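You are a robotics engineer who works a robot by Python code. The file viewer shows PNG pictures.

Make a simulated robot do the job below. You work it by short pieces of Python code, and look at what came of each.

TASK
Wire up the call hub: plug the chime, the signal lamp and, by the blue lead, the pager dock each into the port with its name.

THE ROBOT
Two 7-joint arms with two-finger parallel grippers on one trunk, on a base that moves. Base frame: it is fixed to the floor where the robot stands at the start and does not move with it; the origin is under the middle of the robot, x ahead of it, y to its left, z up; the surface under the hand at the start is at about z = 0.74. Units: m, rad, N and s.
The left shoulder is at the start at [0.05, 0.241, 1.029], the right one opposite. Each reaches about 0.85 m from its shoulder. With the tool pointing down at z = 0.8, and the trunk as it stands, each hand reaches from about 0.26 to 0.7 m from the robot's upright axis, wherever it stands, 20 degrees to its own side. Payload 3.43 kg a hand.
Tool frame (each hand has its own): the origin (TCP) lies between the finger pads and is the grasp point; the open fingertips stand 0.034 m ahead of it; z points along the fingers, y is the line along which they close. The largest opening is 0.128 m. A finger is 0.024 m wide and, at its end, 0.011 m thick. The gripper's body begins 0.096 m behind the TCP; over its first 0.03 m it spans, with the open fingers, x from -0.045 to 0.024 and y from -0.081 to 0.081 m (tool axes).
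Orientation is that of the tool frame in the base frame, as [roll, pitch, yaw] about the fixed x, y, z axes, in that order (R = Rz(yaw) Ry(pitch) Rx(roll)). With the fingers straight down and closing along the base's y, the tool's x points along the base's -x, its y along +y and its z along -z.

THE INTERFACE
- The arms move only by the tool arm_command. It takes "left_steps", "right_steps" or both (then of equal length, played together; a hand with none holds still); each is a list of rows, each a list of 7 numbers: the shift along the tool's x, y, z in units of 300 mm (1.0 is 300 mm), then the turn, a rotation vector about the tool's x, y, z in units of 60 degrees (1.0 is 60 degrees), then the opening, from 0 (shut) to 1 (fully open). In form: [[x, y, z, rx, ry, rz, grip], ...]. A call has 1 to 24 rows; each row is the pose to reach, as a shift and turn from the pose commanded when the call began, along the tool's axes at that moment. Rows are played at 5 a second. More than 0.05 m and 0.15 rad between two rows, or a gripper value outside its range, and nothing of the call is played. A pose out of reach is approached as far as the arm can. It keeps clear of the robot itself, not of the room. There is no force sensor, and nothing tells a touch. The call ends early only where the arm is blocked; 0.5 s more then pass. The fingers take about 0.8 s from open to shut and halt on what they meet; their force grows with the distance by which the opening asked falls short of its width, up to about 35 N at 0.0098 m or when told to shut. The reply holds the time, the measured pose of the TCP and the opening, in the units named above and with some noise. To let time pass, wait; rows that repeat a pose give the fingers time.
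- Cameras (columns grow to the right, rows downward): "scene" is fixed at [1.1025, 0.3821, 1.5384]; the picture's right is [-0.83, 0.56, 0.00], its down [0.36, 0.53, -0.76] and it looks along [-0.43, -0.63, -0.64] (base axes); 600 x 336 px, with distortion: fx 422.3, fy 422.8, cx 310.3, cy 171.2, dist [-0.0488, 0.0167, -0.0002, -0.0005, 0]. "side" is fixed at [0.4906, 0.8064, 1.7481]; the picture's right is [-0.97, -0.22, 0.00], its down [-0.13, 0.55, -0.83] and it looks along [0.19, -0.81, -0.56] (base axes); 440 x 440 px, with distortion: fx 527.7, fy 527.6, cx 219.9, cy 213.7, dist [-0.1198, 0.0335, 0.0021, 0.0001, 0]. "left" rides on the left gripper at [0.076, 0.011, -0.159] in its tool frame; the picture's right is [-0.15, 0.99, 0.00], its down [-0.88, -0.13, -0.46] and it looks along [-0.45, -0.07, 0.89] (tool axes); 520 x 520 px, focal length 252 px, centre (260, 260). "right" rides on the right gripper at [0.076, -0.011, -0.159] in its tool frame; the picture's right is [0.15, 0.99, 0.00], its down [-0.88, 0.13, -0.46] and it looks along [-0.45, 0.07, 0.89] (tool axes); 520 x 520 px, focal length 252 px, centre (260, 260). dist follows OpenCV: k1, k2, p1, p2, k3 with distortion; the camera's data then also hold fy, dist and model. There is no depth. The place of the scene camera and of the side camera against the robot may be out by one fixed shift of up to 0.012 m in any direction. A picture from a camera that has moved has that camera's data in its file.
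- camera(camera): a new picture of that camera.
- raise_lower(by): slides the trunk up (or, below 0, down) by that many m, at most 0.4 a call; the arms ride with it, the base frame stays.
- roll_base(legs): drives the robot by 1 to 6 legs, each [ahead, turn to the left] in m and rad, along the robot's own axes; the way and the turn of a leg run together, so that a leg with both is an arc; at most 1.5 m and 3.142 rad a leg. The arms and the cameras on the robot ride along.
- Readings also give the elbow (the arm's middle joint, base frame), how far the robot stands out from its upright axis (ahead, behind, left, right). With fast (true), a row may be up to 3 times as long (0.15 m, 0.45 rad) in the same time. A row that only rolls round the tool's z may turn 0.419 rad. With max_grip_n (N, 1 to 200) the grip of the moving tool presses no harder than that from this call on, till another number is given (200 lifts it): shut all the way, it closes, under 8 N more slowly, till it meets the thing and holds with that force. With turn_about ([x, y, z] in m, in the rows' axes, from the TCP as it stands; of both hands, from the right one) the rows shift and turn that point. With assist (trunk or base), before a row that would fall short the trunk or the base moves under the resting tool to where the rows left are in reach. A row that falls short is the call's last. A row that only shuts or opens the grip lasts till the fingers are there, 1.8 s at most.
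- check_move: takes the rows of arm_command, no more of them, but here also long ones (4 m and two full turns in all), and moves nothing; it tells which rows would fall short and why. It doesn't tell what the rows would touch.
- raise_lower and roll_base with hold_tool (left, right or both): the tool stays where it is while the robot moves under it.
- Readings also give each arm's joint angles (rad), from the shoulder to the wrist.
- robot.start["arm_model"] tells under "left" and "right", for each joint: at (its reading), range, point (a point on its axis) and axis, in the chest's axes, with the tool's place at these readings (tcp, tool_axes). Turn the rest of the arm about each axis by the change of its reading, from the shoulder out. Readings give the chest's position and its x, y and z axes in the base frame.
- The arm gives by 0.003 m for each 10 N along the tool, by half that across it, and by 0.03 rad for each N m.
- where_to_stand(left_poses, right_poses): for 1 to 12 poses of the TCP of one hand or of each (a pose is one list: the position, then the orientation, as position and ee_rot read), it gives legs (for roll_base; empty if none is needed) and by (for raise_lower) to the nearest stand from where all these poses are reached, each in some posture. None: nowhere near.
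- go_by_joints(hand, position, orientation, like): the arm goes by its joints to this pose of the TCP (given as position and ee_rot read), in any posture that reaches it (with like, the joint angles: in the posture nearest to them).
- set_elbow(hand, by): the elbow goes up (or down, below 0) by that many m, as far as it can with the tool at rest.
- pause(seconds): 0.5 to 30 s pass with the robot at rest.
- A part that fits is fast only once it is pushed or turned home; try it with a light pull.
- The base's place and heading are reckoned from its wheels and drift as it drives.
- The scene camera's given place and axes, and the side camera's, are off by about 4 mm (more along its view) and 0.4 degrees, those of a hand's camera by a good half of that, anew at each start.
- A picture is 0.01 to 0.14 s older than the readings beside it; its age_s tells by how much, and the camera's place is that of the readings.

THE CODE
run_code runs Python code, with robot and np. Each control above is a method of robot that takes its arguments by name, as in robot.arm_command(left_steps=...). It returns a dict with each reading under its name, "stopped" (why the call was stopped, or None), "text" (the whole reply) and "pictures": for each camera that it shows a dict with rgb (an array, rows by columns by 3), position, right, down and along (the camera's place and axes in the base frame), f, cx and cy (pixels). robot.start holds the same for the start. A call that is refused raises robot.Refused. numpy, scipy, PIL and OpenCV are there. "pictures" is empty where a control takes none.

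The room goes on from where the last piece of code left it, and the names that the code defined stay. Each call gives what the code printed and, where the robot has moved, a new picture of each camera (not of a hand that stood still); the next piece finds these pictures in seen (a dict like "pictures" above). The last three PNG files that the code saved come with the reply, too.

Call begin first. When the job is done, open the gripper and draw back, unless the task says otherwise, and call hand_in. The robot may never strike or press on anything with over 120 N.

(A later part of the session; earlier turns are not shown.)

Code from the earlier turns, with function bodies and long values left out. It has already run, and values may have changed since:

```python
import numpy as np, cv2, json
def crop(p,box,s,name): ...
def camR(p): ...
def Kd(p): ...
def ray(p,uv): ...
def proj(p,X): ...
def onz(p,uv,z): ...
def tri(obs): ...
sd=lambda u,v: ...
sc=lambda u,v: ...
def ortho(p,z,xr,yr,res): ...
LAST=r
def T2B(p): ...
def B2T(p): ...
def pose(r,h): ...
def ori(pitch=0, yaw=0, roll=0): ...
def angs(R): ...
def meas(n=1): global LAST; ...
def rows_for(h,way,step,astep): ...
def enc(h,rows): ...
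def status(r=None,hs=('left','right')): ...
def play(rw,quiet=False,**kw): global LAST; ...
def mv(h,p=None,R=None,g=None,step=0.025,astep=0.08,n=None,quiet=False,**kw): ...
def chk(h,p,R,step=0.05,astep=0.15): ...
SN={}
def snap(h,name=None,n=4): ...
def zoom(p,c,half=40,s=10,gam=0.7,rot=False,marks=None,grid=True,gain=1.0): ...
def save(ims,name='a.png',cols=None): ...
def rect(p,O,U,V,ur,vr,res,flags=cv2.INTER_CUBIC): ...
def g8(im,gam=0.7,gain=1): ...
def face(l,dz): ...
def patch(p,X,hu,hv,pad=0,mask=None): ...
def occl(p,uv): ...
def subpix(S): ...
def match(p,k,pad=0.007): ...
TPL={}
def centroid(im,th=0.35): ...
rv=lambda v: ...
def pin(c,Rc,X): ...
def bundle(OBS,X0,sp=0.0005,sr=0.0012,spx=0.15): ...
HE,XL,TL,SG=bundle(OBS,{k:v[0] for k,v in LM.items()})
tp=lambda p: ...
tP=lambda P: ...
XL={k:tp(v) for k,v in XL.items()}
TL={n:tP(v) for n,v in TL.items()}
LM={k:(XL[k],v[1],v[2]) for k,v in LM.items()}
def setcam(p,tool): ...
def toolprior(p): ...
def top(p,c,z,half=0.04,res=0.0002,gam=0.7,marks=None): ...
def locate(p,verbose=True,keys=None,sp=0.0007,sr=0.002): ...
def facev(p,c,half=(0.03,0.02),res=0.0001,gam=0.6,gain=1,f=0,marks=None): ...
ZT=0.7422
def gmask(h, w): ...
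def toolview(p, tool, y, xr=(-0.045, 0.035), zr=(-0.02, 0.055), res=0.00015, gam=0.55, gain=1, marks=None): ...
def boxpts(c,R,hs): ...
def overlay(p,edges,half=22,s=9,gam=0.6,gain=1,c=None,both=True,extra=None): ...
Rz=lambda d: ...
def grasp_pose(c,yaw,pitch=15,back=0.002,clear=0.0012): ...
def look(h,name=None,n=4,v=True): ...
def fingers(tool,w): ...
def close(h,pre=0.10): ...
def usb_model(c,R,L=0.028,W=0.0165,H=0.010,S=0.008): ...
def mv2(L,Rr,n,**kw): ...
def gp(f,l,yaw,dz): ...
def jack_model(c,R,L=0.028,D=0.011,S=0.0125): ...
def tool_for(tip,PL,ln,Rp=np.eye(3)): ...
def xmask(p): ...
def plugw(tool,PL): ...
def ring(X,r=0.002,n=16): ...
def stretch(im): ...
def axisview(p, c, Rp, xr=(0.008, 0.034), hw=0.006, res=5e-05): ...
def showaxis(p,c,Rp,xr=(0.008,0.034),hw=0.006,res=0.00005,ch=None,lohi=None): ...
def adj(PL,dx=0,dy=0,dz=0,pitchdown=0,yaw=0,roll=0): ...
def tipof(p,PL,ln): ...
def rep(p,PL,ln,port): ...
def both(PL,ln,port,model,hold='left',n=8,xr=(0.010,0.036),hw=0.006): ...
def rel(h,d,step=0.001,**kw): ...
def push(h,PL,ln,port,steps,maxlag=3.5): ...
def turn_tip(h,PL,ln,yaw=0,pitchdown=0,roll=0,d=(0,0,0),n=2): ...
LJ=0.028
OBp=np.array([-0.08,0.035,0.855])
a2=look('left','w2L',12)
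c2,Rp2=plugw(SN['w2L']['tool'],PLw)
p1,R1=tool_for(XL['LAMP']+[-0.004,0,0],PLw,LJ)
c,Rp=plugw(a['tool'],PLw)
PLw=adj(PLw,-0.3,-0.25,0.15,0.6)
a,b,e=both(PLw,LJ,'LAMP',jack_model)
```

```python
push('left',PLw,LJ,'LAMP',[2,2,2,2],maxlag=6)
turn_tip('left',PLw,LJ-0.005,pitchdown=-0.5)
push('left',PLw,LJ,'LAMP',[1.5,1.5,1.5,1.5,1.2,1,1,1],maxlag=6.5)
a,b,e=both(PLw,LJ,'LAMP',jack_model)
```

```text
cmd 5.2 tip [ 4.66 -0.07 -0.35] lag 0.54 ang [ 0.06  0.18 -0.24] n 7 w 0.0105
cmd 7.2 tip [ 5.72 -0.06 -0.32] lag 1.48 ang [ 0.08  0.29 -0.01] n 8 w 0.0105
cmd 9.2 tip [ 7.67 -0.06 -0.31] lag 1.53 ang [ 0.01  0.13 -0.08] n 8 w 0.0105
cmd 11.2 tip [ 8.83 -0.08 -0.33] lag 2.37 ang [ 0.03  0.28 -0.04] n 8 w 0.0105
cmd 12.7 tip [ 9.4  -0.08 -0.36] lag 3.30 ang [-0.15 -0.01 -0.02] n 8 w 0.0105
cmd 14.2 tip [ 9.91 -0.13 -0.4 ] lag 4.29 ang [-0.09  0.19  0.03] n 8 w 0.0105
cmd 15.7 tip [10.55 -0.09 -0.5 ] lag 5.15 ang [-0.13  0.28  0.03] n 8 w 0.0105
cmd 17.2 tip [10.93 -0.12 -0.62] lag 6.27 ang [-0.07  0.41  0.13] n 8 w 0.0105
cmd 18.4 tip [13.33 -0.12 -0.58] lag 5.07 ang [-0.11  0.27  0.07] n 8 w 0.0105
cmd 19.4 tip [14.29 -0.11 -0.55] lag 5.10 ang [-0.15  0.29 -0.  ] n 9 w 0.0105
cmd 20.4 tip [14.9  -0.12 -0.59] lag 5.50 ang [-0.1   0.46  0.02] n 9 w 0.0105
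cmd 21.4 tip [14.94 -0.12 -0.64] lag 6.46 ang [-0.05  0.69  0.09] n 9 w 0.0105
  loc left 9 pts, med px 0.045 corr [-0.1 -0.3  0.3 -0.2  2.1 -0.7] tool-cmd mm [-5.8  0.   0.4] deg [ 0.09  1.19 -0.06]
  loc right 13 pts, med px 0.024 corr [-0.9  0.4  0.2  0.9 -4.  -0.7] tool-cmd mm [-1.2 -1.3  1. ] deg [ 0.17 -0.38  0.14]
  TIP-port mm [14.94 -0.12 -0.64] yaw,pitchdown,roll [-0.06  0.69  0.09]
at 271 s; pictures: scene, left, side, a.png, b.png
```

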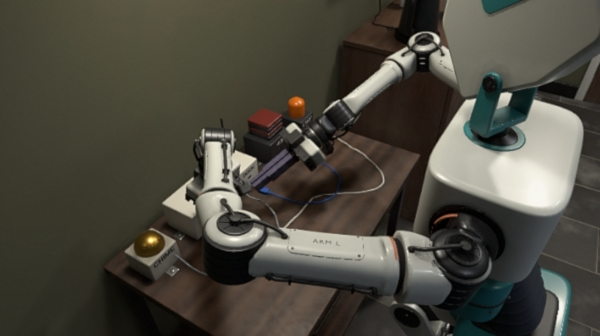

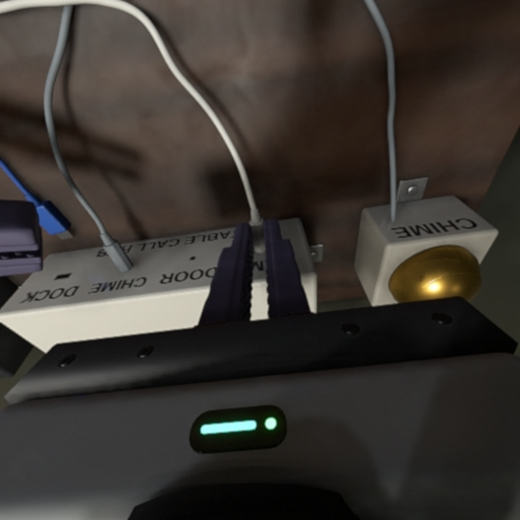

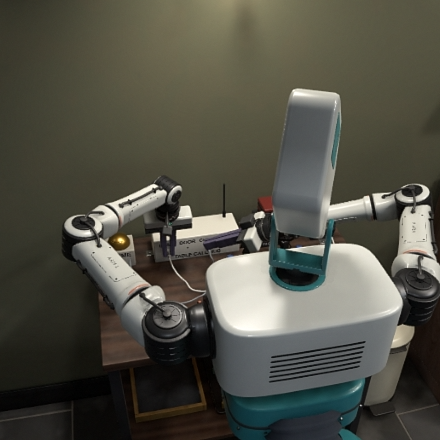

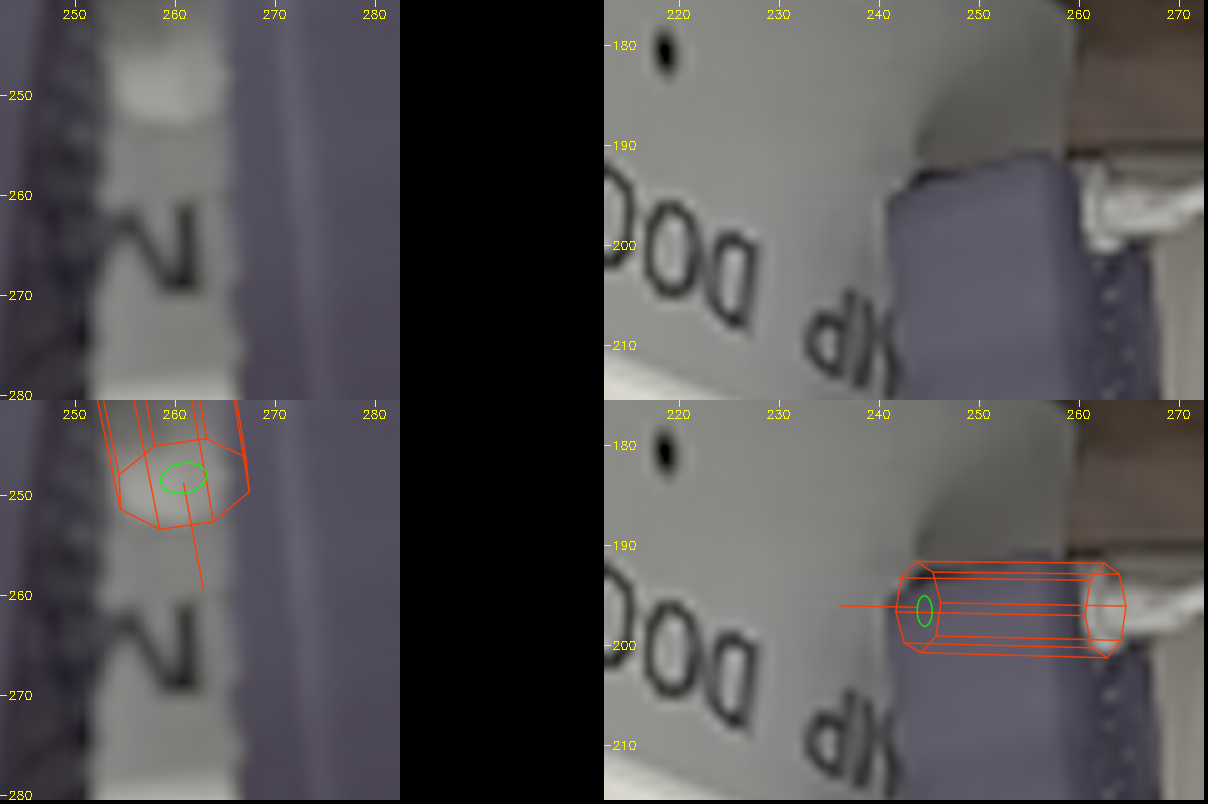

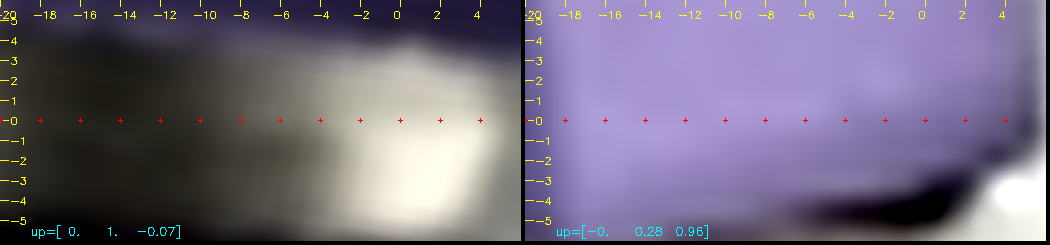

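```python
push('left',PLw,LJ,'LAMP',[1],maxlag=9)
turn_tip('left',PLw,LJ-0.007,pitchdown=0.5,d=(-7.4,0,-0.3),n=6)
push('left',PLw,LJ,'LAMP',[0,-1,-0.8,1.7])
mv('left',g=0.19,n=5)
rel('left',[-3,0,15],step=0.004,quiet=True)
rel('left',[-20,15,55],step=0.012); robot.pause(seconds=0.5)
a=look('left','wdL',8); b=look('right','wdR',8)
m=jack_model(XL['LAMP']+[-0.014,0,0],np.eye(3),S=0.001); m2=jack_model(XL['CHIME']+[-0.014,0,0],np.eye(3),S=0.001)
save([overlay(a,m,22,9,gam=0.6),overlay(b,m,(26,22),9),overlay(b,m2,(30,22),9)],'a.png')
```

```text
cmd 22.4 tip [14.95 -0.12 -0.65] lag 7.45 ang [-0.04  0.75  0.11] n 9 w 0.0105
cmd 15.0 tip [14.95 -0.13 -0.34] lag 0.05 ang [-0.01  0.15  0.08] n 9 w 0.0105
cmd 14.0 tip [14.95 -0.13 -0.26] lag -0.95 ang [-0.03 -0.04  0.02] n 9 w 0.0105
cmd 13.2 tip [14.94 -0.12 -0.23] lag -1.74 ang [-0.04 -0.06  0.01] n 9 w 0.0105
cmd 14.9 tip [14.91 -0.11 -0.22] lag -0.02 ang [-0.02  0.08  0.07] n 9 w 0.0105
  left p [-0.0236  0.12    0.8135] ang [15.5 -0.1  0.1] dev mm [-0.2  0.7 -0.7] devdeg [ 0.09  0.07 -0.06] w 0.0247
  left p [-0.0466  0.1339  0.8842] ang [15.6 -0.1  0.1] dev mm [-0.2 -0.5 -0. ] devdeg [ 0.09 -0.04 -0.06] w 0.0247
  loc left 10 pts, med px 0.022 corr [0.1 0.  0.2 0.9 0.1 1.2] tool-cmd mm [-0.6 -0.3  0.2] deg [ 0.12  0.02 -0.01]
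  loc right 13 pts, med px 0.025 corr [-0.1 -0.7  0.3 -0.1 -3.1 -0.8] tool-cmd mm [-0.2 -1.1  0.3] deg [ 0.18 -0.26  0.18]
at 281 s; pictures: scene, left, side, a.png
```

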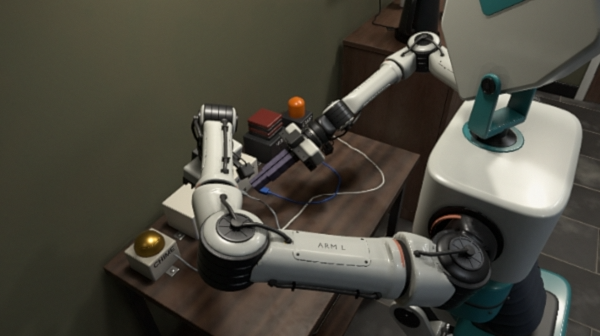

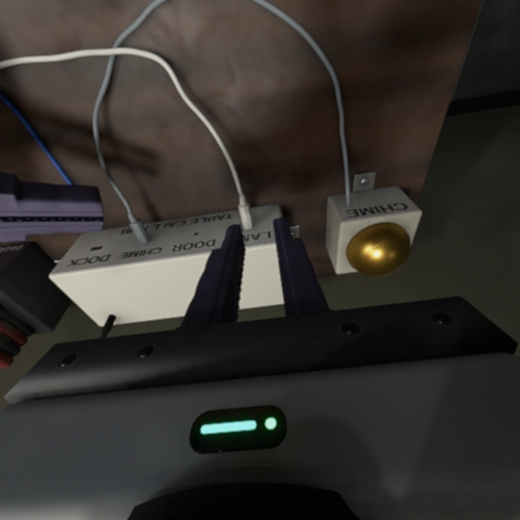

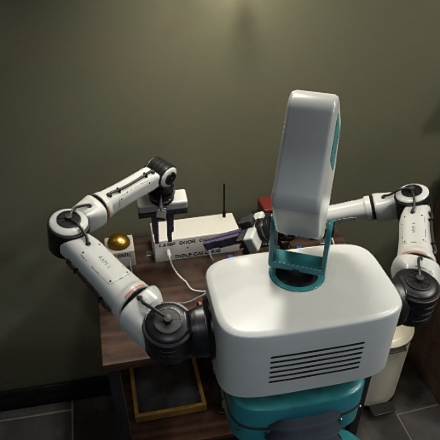

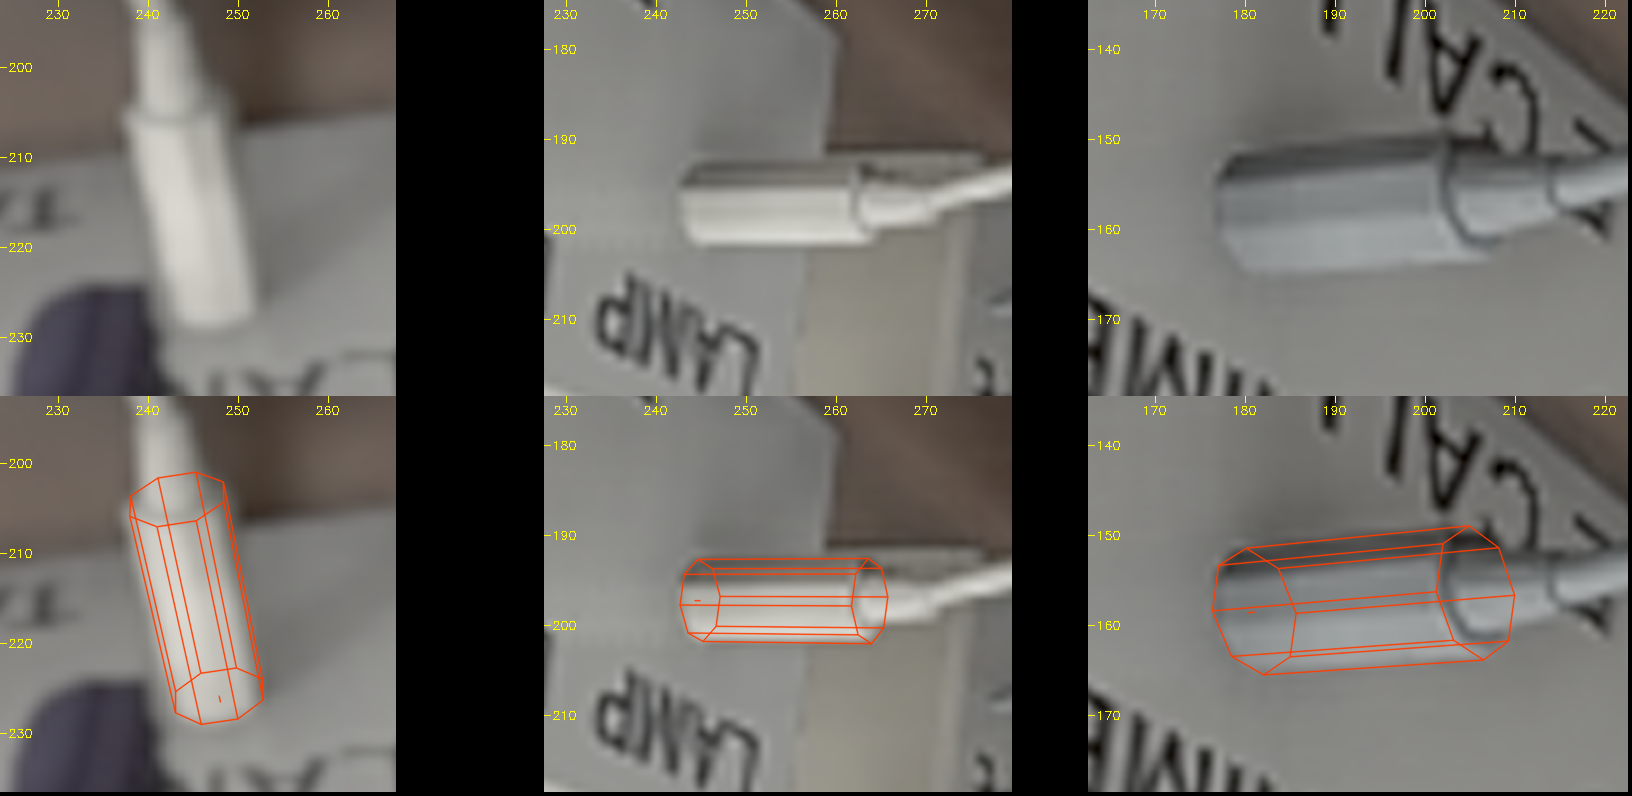

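```python
mv('left',[-0.14,0.20,0.94],ori(25,-10),quiet=True)
mv('right',[-0.12,-0.12,0.90],ori(45,35),quiet=True)
mv('right',[-0.11,-0.20,0.91],ori(15,0),g=0.7,quiet=True); robot.pause(seconds=0.5)
b=look('right','Rt3')
save(top(b,(-0.13,-0.17),0.744,(0.16,0.28),0.0006))
mv('right',[-0.09,-0.26,0.86],ori(18,0),quiet=True); robot.pause(seconds=0.5)
b2=look('right','Rt4')
zt=ZT+0.010
save([top(b,(-0.04,-0.28),zt,0.03),top(b2,(-0.04,-0.28),zt,0.03),top(b,(-0.04,-0.065),zt,0.03),top(b2,(-0.04,-0.065),zt,0.03)],'b.png')
```

```text
loc right 12 pts, med px 0.052 corr [-0.9  0.7 -0.5 -0.6 -0.4  0.6] tool-cmd mm [-0.2  0.4  0.1] deg [ 0.13 -0.08  0.16]
  loc right 13 pts, med px 0.020 corr [-0.1  0.3 -0.4 -0.3  0.3 -0.3] tool-cmd mm [-0.4  0.1 -0.2] deg [-0.06  0.15  0.16]
at 289 s; pictures: scene, right, left, side, a.png, b.png
```

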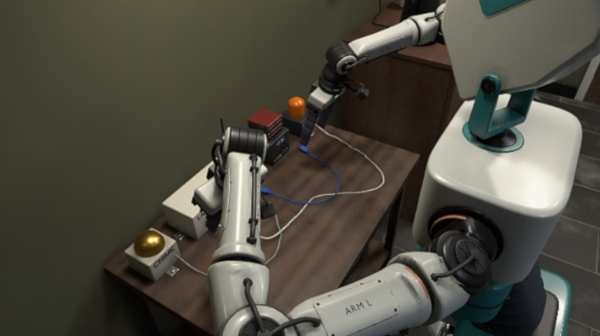

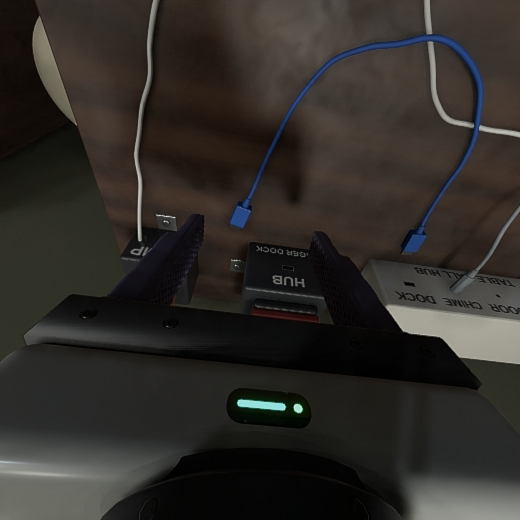

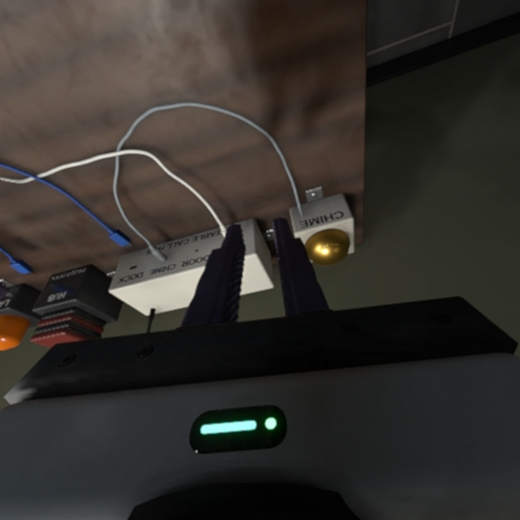

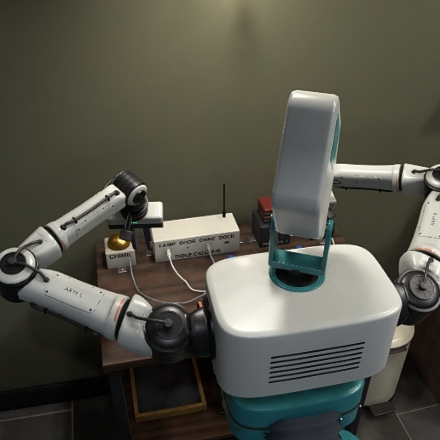

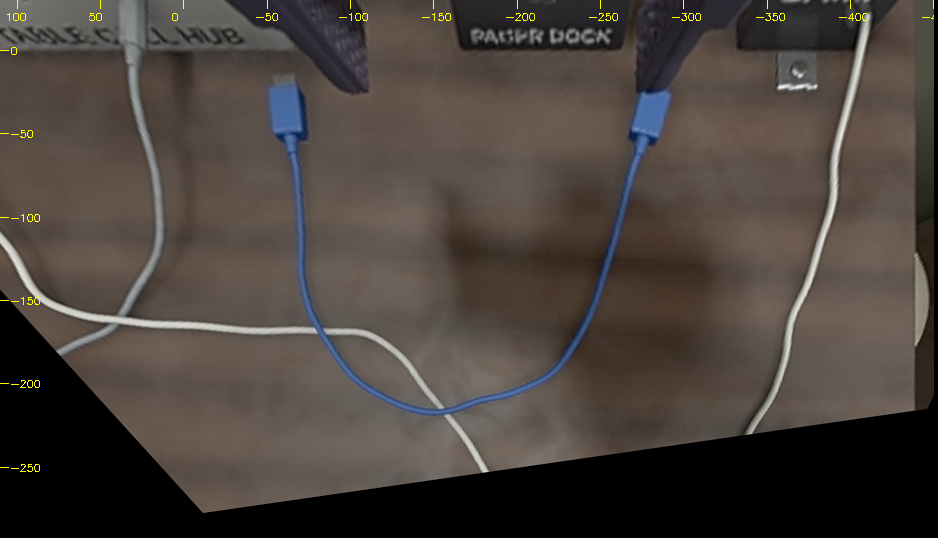

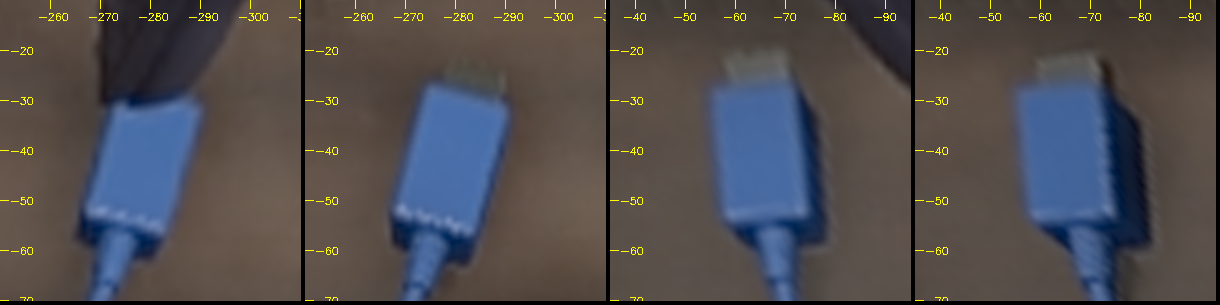

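```python
BR=np.array([-0.0417,-0.2790,ZT+0.005]); pb,Rb=grasp_pose(BR,-15.8)
mv('right',pb+[0,0,0.05],Rb,g=0.25,quiet=True)
mv('right',pb+[0,0,0.013],Rb,step=0.008); robot.pause(seconds=0.5)
a=look('right'); im1=overlay(a,usb_model(BR,Rz(-15.8),W=0.017),30,8,extra=fingers(a['tool'],a['w']),both=False)
mv('right',pb+[0,0,0.0003],Rb,step=0.004,quiet=True); robot.pause(seconds=0.5)
close('right',0.145)
a=look('right'); 
PLb=(a['tool'][1].T@(BR-a['tool'][0]),Rb.T@Rz(-15.8)); print(PLb); LU=0.022
im2=overlay(a,usb_model(*plugw(a['tool'],PLb),W=0.017),30,8,both=False)
mv('right',pb+[-0.01,0,0.04],step=0.008,quiet=True)
p1,R1=tool_for(XL['HUB']+[-0.045,0,0],PLb,LU); mv('right',p1,R1,step=0.01,astep=0.05)
save([im1,im2])
chk('left',[-0.12,-0.02,0.89],ori(62,-55))
mv('left',[-0.12,-0.02,0.89],ori(62,-55),g=0.03,quiet=True)
chk('left',[-0.085,-0.12,0.855],ori(62,-62))
```

```text
right p [-0.052  -0.2751  0.793 ] ang [ 15.  -15.7  -0. ] dev mm [0.1 0.9 0.7] devdeg [-0.02  0.05  0.06] w 0.0316
  locate: too few 1
  right p [-0.0508 -0.2759  0.7807] ang [ 15.1 -15.7   0. ] dev mm [1.3 0.2 1.1] devdeg [ 0.01 -0.08  0.08] w 0.0169
  loc right 2 pts, med px 0.006 corr [-0.9 -0.2 -0.8 -0.3  0.5  0.5] tool-cmd mm [ 0.2  0.1 -0.1] deg [-0.01 -0.09  0.08]
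(array([-0.0018, -0.0002,  0.034 ]), array([[-0.9659, -0.    , -0.2588],
       [-0.    ,  1.    ,  0.    ],
       [ 0.2588,  0.    , -0.9659]]))
  right p [-0.0795 -0.2141  0.8154] ang [15.1 -0.1  0.1] dev mm [-2.2  0.2  1.2] devdeg [ 0.09 -0.07 -0.12] w 0.0169
every row is in reach
every row is in reach
at 303 s; pictures: scene, right, left, side, a.png
```

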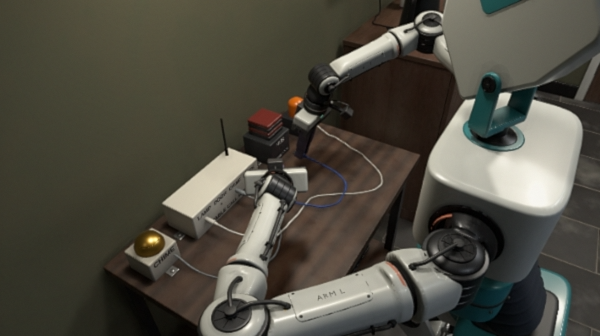

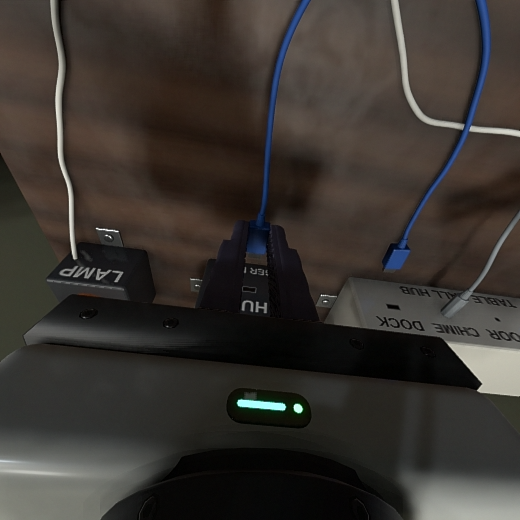

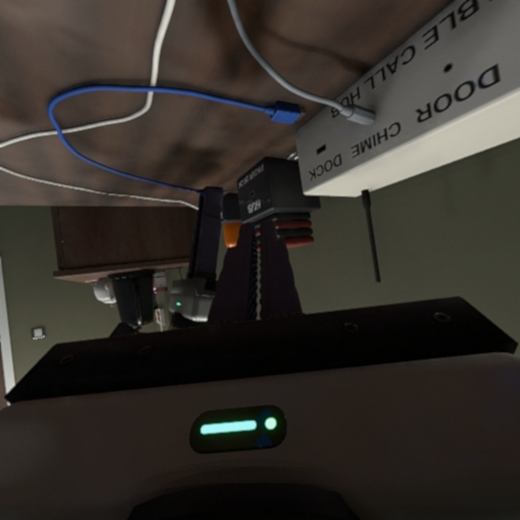

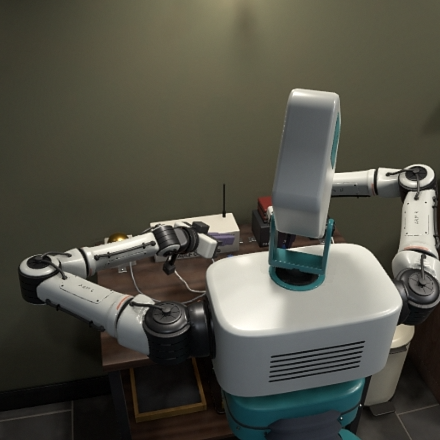

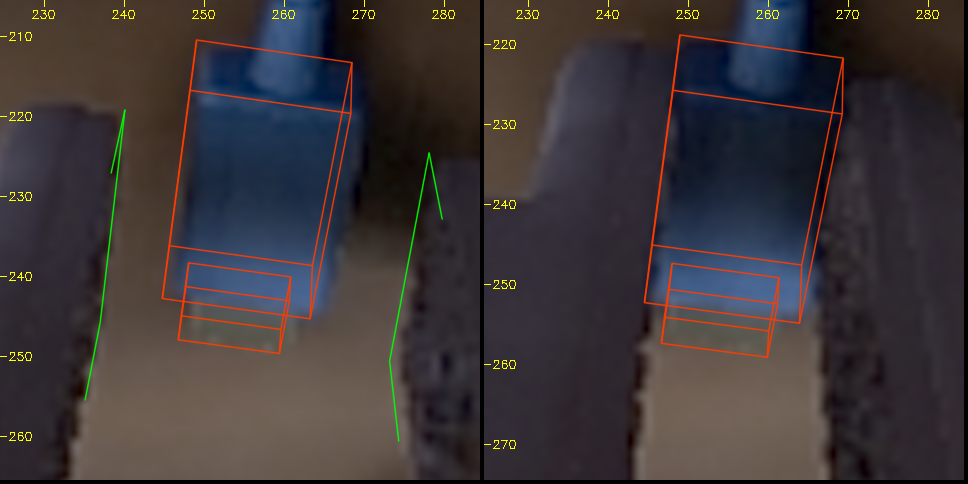

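```python
p1,R1=tool_for(XL['HUB']+[-0.06,0,0],PLb,LU); mv('right',p1,R1,step=0.008,quiet=True)
OL=([-0.072,-0.112,0.85],ori(62,-73))
chk('left',*OL)
mv('left',*OL,step=0.012); robot.pause(seconds=0.5)
a2=look('right','b2R',12); b2=look('left','b2L',12)
c2,Rp2=plugw(a2['tool'],PLb); um=lambda c,R:usb_model(c,R,W=0.017)
m=um(c2,Rp2)
save([overlay(a2,m,22,10,gam=0.5,gain=1.5),overlay(b2,m,(34,22),10,gam=0.5,gain=1.5)],'a.png')
save([showaxis(a2,c2,Rp2,xr=(0.002,0.03),hw=0.011),showaxis(b2,c2,Rp2,xr=(0.002,0.03),hw=0.011),showaxis(a2,c2,Rp2,xr=(-0.034,-0.006),hw=0.011),showaxis(b2,c2,Rp2,xr=(-0.034,-0.006),hw=0.011)],'b.png',2)
```

```text
every row is in reach
  left p [-0.0715 -0.1107  0.849 ] ang [ 61.7 -73.   -0.2] dev mm [ 0.5  1.3 -1. ] devdeg [0.28 0.27 0.05] w 0.0039
  loc right 2 pts, med px 0.026 corr [-0.4  0.  -0.1  0.3  0.3  1. ] tool-cmd mm [ 0.3 -0.3 -0. ] deg [ 0.01 -0.11 -0.13]
  loc left 5 pts, med px 0.014 corr [-1.3  0.3  0.1  0.3  0.7 -0.6] tool-cmd mm [-0.5  1.4 -0.5] deg [0.3  0.25 0.07]
at 306 s; pictures: scene, right, left, side, a.png, b.png
```

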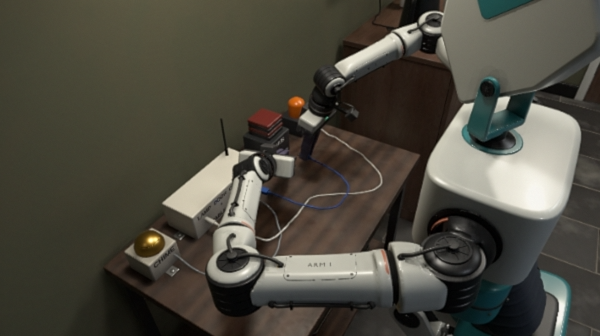

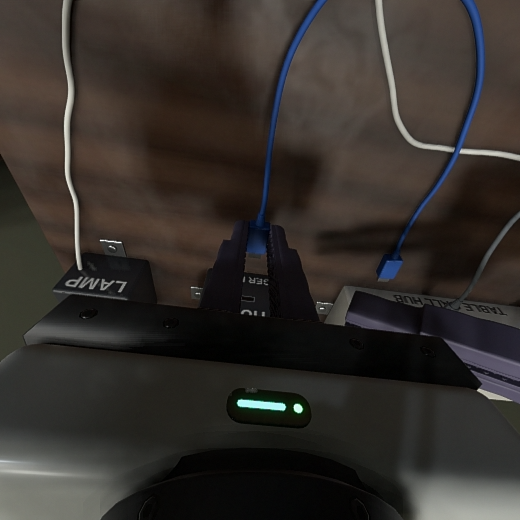

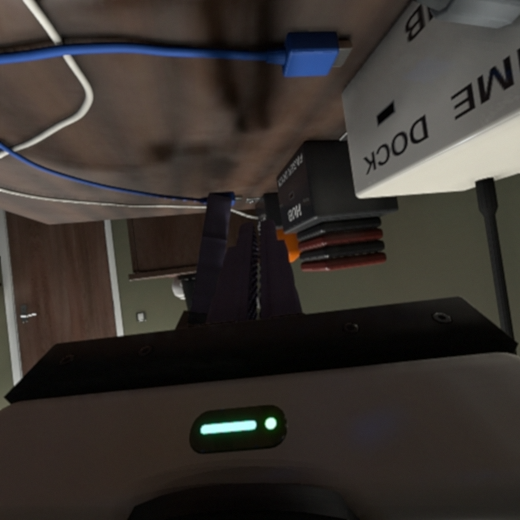

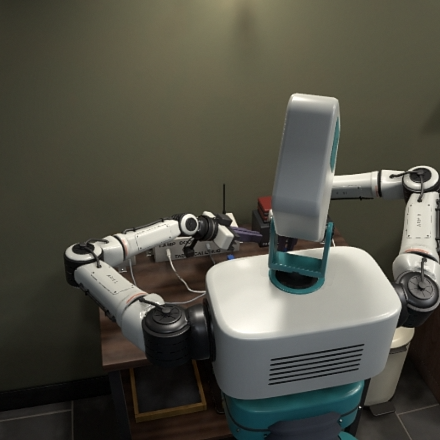

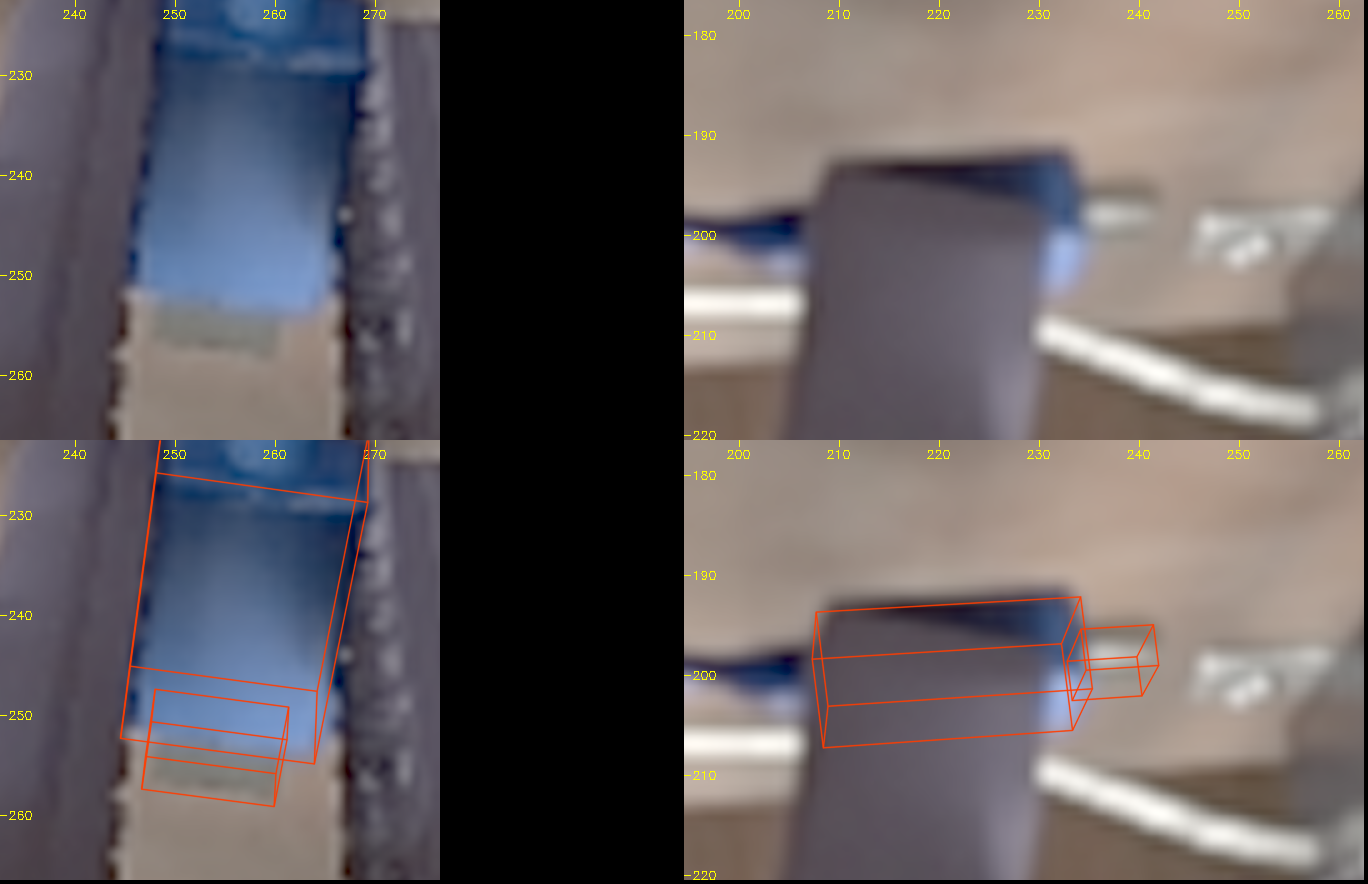

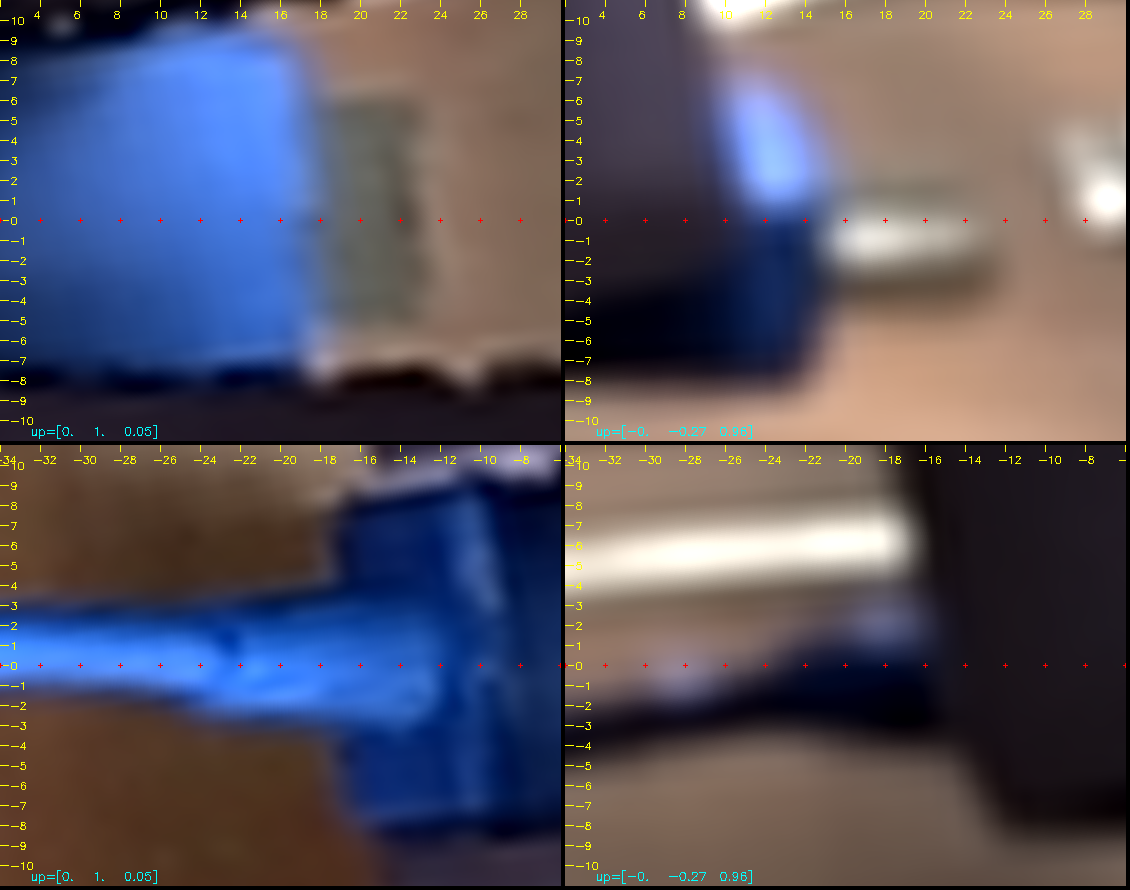

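```python
good=[n for n,p in SN.items() if n in TL or len(p.get('obs',[]))>=8]
save([facev(SN[n],(-0.37,0.77),(0.05,0.035),0.00025) for n in ['Rc0','Rc7','Lc3','Lc6','R1','Rt4']],'b.png',3)
for k,l in(('l0',-0.356),('l1',-0.384)):
    X=np.array([0,l,0.783]); LM[k]=(X,0.016,0.009); TPL[k]=cv2.GaussianBlur(patch(SN['Rc7'],X,0.016,0.009)[0],(0,0),2.0)
    ob=[]
    for n in good:
        m=match(SN[n],k,0.004)
        if m and m[1]>0.85: ob.append((SN[n],m[0]))
    Y,e=tri(ob); print(k,len(ob),Y,(e*1000).round(2)); XL[k]=Y; LM[k]=(Y,0.016,0.009)
mv('left',OL[0]+np.array([-0.02,0.03,0.005]),ori(62,-70),step=0.012,quiet=True)
p1,R1=tool_for(XL['HUB']+[-0.03,0,0],PLb,LU); mv('right',p1,R1,step=0.008,quiet=True); robot.pause(seconds=0.5)
a=look('right','b1R',12); b=look('left','b1L',12); print([k for k,_ in a['obs']],[k for k,_ in b['obs']])
locate(a2); c2,Rp2=plugw(a2['tool'],PLb); c,Rp=plugw(a['tool'],PLb)
save([showaxis(a,c,Rp,xr=(0.002,0.03),hw=0.011),showaxis(b,c,Rp,xr=(0.002,0.03),hw=0.011),showaxis(b2,c2,Rp2,xr=(0.002,0.03),hw=0.011),showaxis(b,c,Rp,xr=(-0.034,-0.006),hw=0.011)],'a.png',2)
```

```text
l0 3 [ 0.0018 -0.3576  0.7817] [0.2  0.22 0.02]
l1 5 [ 0.0012 -0.3851  0.7819] [0.29 0.23 0.2  0.2  0.17]
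  loc right 2 pts, med px 0.087 corr [ 0.6 -0.4 -0.6  3.6  0.1  0.3] tool-cmd mm [ 0.6 -1.1  0.1] deg [ 0.2  -0.1  -0.18]
  loc left 6 pts, med px 0.011 corr [-1.3 -0.4  0.3  0.4  1.3 -0.2] tool-cmd mm [-0.9  1.1 -0.5] deg [0.14 0.11 0.06]
['l0', 'l1'] ['DOCK', 't5', 't6', 't7', 'b4', 'h0']
  loc right 4 pts, med px 0.037 corr [-0.7 -0.7 -0.1  1.6  0.4  1.3] tool-cmd mm [-0.1 -1.1  0. ] deg [ 0.08 -0.1  -0.11]
at 309 s; pictures: scene, right, left, side, b.png, a.png
```

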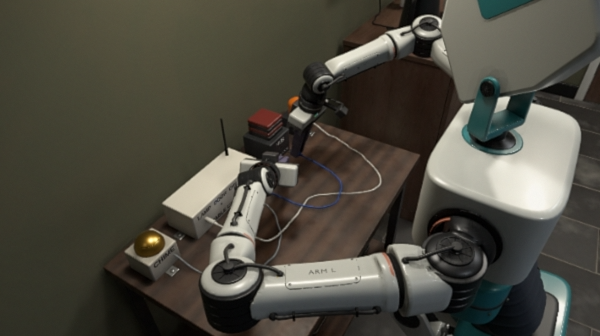

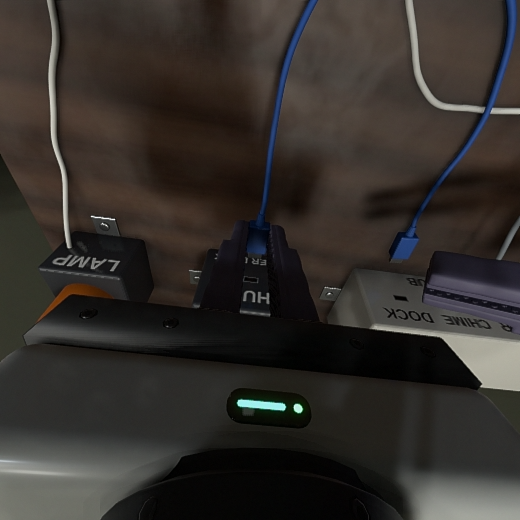

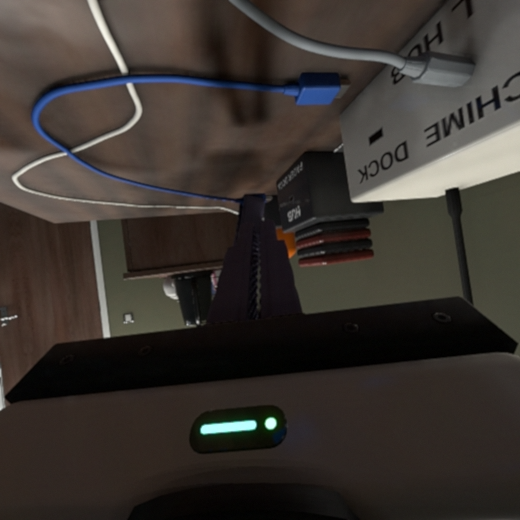

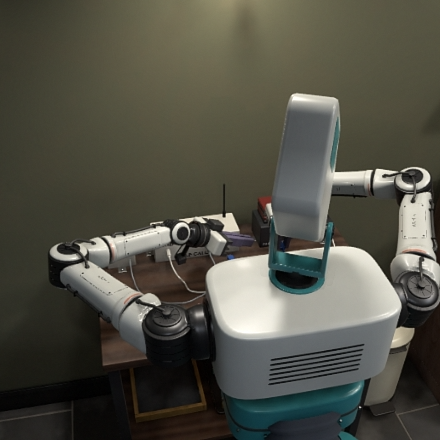

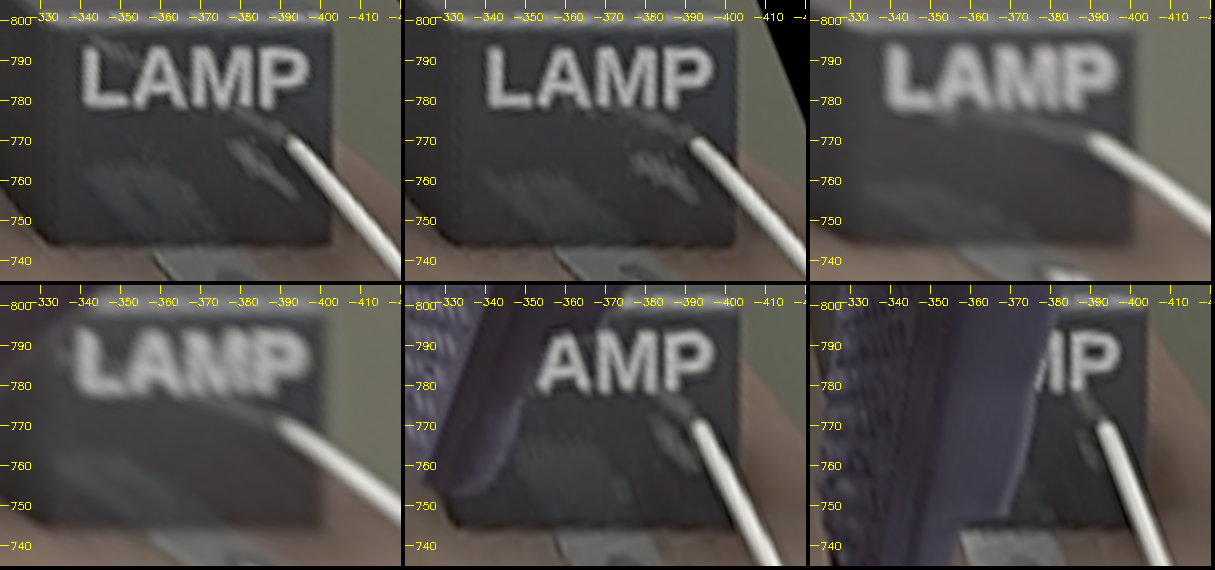

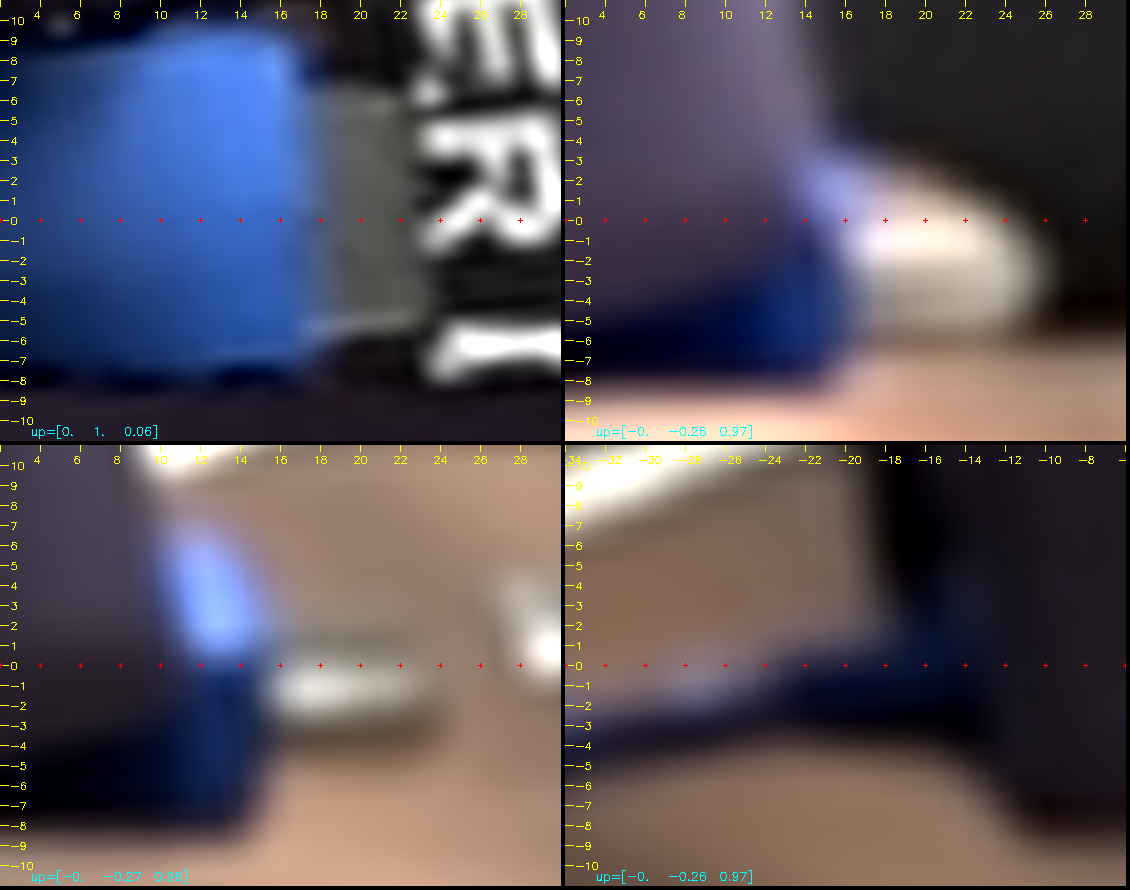

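```python
def gmask(h,w):
    t,Rh=HE[h]; m=np.zeros((520,520),np.uint8)
    for sg in(1,-1):
        for box in [([-0.013,0.013],[w/2,w/2+0.012],[0.0,0.035]),([-0.014,0.014],[w/2,w/2+0.018],[-0.1,-0.002])]:
            P=np.array([[x,sg*y,z] for x in box[0] for y in box[1] for z in box[2]])
            cv2.fillConvexPoly(m,cv2.convexHull(pin(t,Rh,P).round().astype(np.int32)),1)
    poly={'right':[(0,325),(42,287),(345,316),(440,330),(520,360),(520,520),(0,520)],'left':[(0,390),(30,350),(147,325),(383,298),(475,288),(520,290),(520,520),(0,520)]}[h]
    cv2.fillPoly(m,[np.array(poly)],1); return m
def xmask(p):
    o='left' if p['h']=='right' else 'right'; (pm,Rm),_=p['all'][o]; w=p.setdefault('ow',LAST[o+'_gripper_width'])
    t,Rh=HE[p['h']]; pt,Rt=p['meas']; c=pt+Rt@t; Rc=Rt@Rh; m=np.zeros((520,520),np.uint8)
    bx=[([-0.013,0.013],[sg*(w/2),sg*(w/2+0.012)],[-0.01,0.035]) for sg in(1,-1)]+[([-0.013,0.013],[sg*(w/2),sg*(w/2+0.017)],[-0.1,-0.005]) for sg in(1,-1)]
    if 0.008<w<0.02: bx.append(([-0.03,0.03],[-0.008,0.008],[0.022,0.044]))
    for box in bx:
        P=np.array([pm+Rm@[x,y,z] for x in box[0] for y in box[1] for z in box[2]])
        if (((P-c)@Rc)[:,2]<0.03).any(): continue
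        cv2.fillConvexPoly(m,cv2.convexHull(pin(c,Rc,P).round().astype(np.int32)),1)
    return m
for n in('b1R','b1L','b2R','b2L'):
    p=SN[n]; p['mask']=np.maximum(gmask(p['h'],p['w']),xmask(p))
# port templates: tighter, so that they fit between the fingers
OBS2=[]
for n,p in SN.items():
    ob=[(k,match(p,k,0.003)) for k in TPL]; ob=[(n,k,m[0],0.07) for k,m in ob if m and m[1]>0.88]
    if len(ob)>=4: OBS2+=ob
print(len(OBS2),len({o[0] for o in OBS2}))
HEo,XLo=HE,dict(XL)
HE,XL2,TL2,SG=bundle(OBS2,XL)
for k in XL2: print(k,XL2[k],((XL2[k]-XLo[k])*1000).round(2),sum(o[1]==k for o in OBS2))
```

```text
399 40
HE mm/mrad [-1.9  1.8  0.6 -1.5 -1.9  0.7  1.9  1.4 -6.4 -1.7 -1.6 -2.3] sd [0.3 0.3 0.3 0.7 0.7 0.7 0.3 0.3 0.3 0.6 0.6 0.7]
view dev rms [0.42 0.46 0.41 0.72 0.51 0.6 ]
px rms {'L1': 0.03, 'Lc0': 0.03, 'Lc1': 0.03, 'Lc2': 0.02, 'Lc3': 0.04, 'Lc4': 0.03, 'Lc5': 0.02, 'Lc6': 0.02, 'Lt2': 0.02, 'R1': 0.03, 'Rc0': 0.03, 'Rc1': 0.02, 'Rc2': 0.02, 'Rc3': 0.03, 'Rc4': 0.03, 'Rc5': 0.01, 'Rc6': 0.04, 'Rc7': 0.03, 'Rc8': 0.03, 'Rf': 0.02, 'Rpark': 0.03, 'Rt3': 0.04, 'Rt4': 0.04, 'Rtop': 0.02, 'Rw': 0.03, 'b1L': 0.02, 'b1R': 0.01, 'b2L': 0.02, 'b2R': 0.01, 'g1L': 0.04, 'g1R': 0.02, 'g2L': 0.02, 'g2R': 0.02, 'gdL': 0.02, 'gdR': 0.02, 'w1L': 0.02, 'w1R': 0.02, 'w2R': 0.02, 'wdL': 0.02, 'wdR': 0.02}
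CHIME [0.0006 0.0005 0.7824] [0.64 0.54 0.06] 18
DOCK [ 0.0007 -0.0595  0.7825] [0.71 0.38 0.18] 26
DOOR [0.0006 0.0606 0.7824] [ 0.61  0.71 -0.08] 26
HUB [ 0.0009 -0.2144  0.7825] [0.69 0.08 0.61] 10
LAMP [0.0006 0.1206 0.7824] [ 0.51  0.91 -0.18] 18
b0 [0.001  0.091  0.7508] [ 0.57  0.77 -0.25] 19
b1 [0.0009 0.0667 0.751 ] [ 0.55  0.65 -0.15] 14
b2 [0.0009 0.0364 0.751 ] [ 0.6   0.57 -0.09] 16
b3 [0.001  0.0141 0.751 ] [0.6  0.51 0.01] 22
b4 [ 0.001  -0.0122  0.751 ] [0.63 0.49 0.  ] 18
b5 [ 0.001  -0.0303  0.751 ] [0.5  0.39 0.19] 19
c0 [0.0008 0.2438 0.7862] [ 0.61  1.45 -0.59] 6
c1 [0.0009 0.2751 0.7861] [ 0.51  1.64 -0.65] 5
h0 [ 0.0013 -0.205   0.8001] [0.94 0.1  0.4 ] 13
h1 [ 0.0013 -0.1927  0.7531] [0.64 0.06 0.57] 11
h2 [ 0.0013 -0.233   0.7531] [ 0.72 -0.    0.57] 10
l0 [ 0.0017 -0.3568  0.7832] [-0.04  0.78  1.51] 6
l1 [ 0.0018 -0.385   0.7832] [0.57 0.17 1.27] 7
t0 [0.0008 0.1345 0.8014] [ 0.43  0.97 -0.15] 10
t1 [0.0008 0.1121 0.8015] [ 0.49  0.86 -0.09] 10
t2 [0.0009 0.0712 0.8012] [ 0.55  0.77 -0.05] 17
t3 [0.0009 0.0483 0.8021] [ 0.58  0.7  -0.  ] 17
t4 [0.001  0.011  0.8022] [0.7  0.63 0.03] 16
t5 [ 0.001  -0.0122  0.8015] [0.63 0.46 0.15] 23
t6 [ 0.0011 -0.0475  0.8015] [0.71 0.42 0.18] 20
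t7 [ 0.0011 -0.0717  0.8014] [0.74 0.38 0.21] 22
at 309 s; pictures: none, as the robot has not moved
```

```python
XL=XL2; LM={k:(XL[k],v[1],v[2]) for k,v in LM.items()}
for n in TL2: setcam(SN[n],TL2[n])
for h in ('left','right'):
    ns=[n for n in TL2 if SN[n]['h']==h and n not in TL]
    dp=np.array([TL2[n][0]-SN[n]['cmd'][0] for n in ns]); print(h,dp.mean(0)*1000,dp.std(0)*1000)
a,b,a2,b2=SN['b1R'],SN['b1L'],SN['b2R'],SN['b2L']
c2,Rp2=plugw(a2['tool'],PLb); c,Rp=plugw(a['tool'],PLb)
save([showaxis(a,c,Rp,xr=(0.002,0.03),hw=0.011),showaxis(b,c,Rp,xr=(0.002,0.03),hw=0.011),showaxis(b2,c2,Rp2,xr=(0.002,0.03),hw=0.011),showaxis(b2,c2,Rp2,xr=(-0.034,-0.006),hw=0.011)],'a.png',2)
# vertical side planes of the plug, as seen by the left camera
def sideview(p,c,Rp,y,xr=(-0.018,0.028),hw=0.010,res=0.00006,gam=0.5,gain=1.5):
    im=g8(rect(p,c+Rp[:,1]*y,Rp[:,0],-Rp[:,2],xr,(-hw,hw),res)[0],gam,gain)
    for k in range(-int(hw*1000)+1,int(hw*1000)):
        yy=int(round((hw-k*0.001)/res)); cv2.line(im,(0,yy),(8,yy),(255,255,0),1); cv2.putText(im,str(k),(10,yy+4),0,0.35,(255,255,0),1)
    for x in np.arange(np.ceil(xr[0]/0.002)*0.002,xr[1],0.002):
        xx=int(round((x-xr[0])/res)); cv2.putText(im,'%d'%round(x*1000),(xx-7,18),0,0.35,(255,255,0),1)
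        for z in(-0.005,0,0.005): cv2.drawMarker(im,(xx,int(round((hw-z)/res))),(255,0,0),cv2.MARKER_CROSS,5,1)
    return im
save([sideview(b2,c2,Rp2,0.0088),sideview(b,c,Rp,0.0088)],'b.png',1)
```

```text
left [ 0.2274  0.6804 -0.199 ] [0.591  0.3318 0.2745]
right [ 0.3702 -0.3486 -0.0563] [0.3885 0.3086 0.3785]
at 309 s; pictures: a.png, b.png
```

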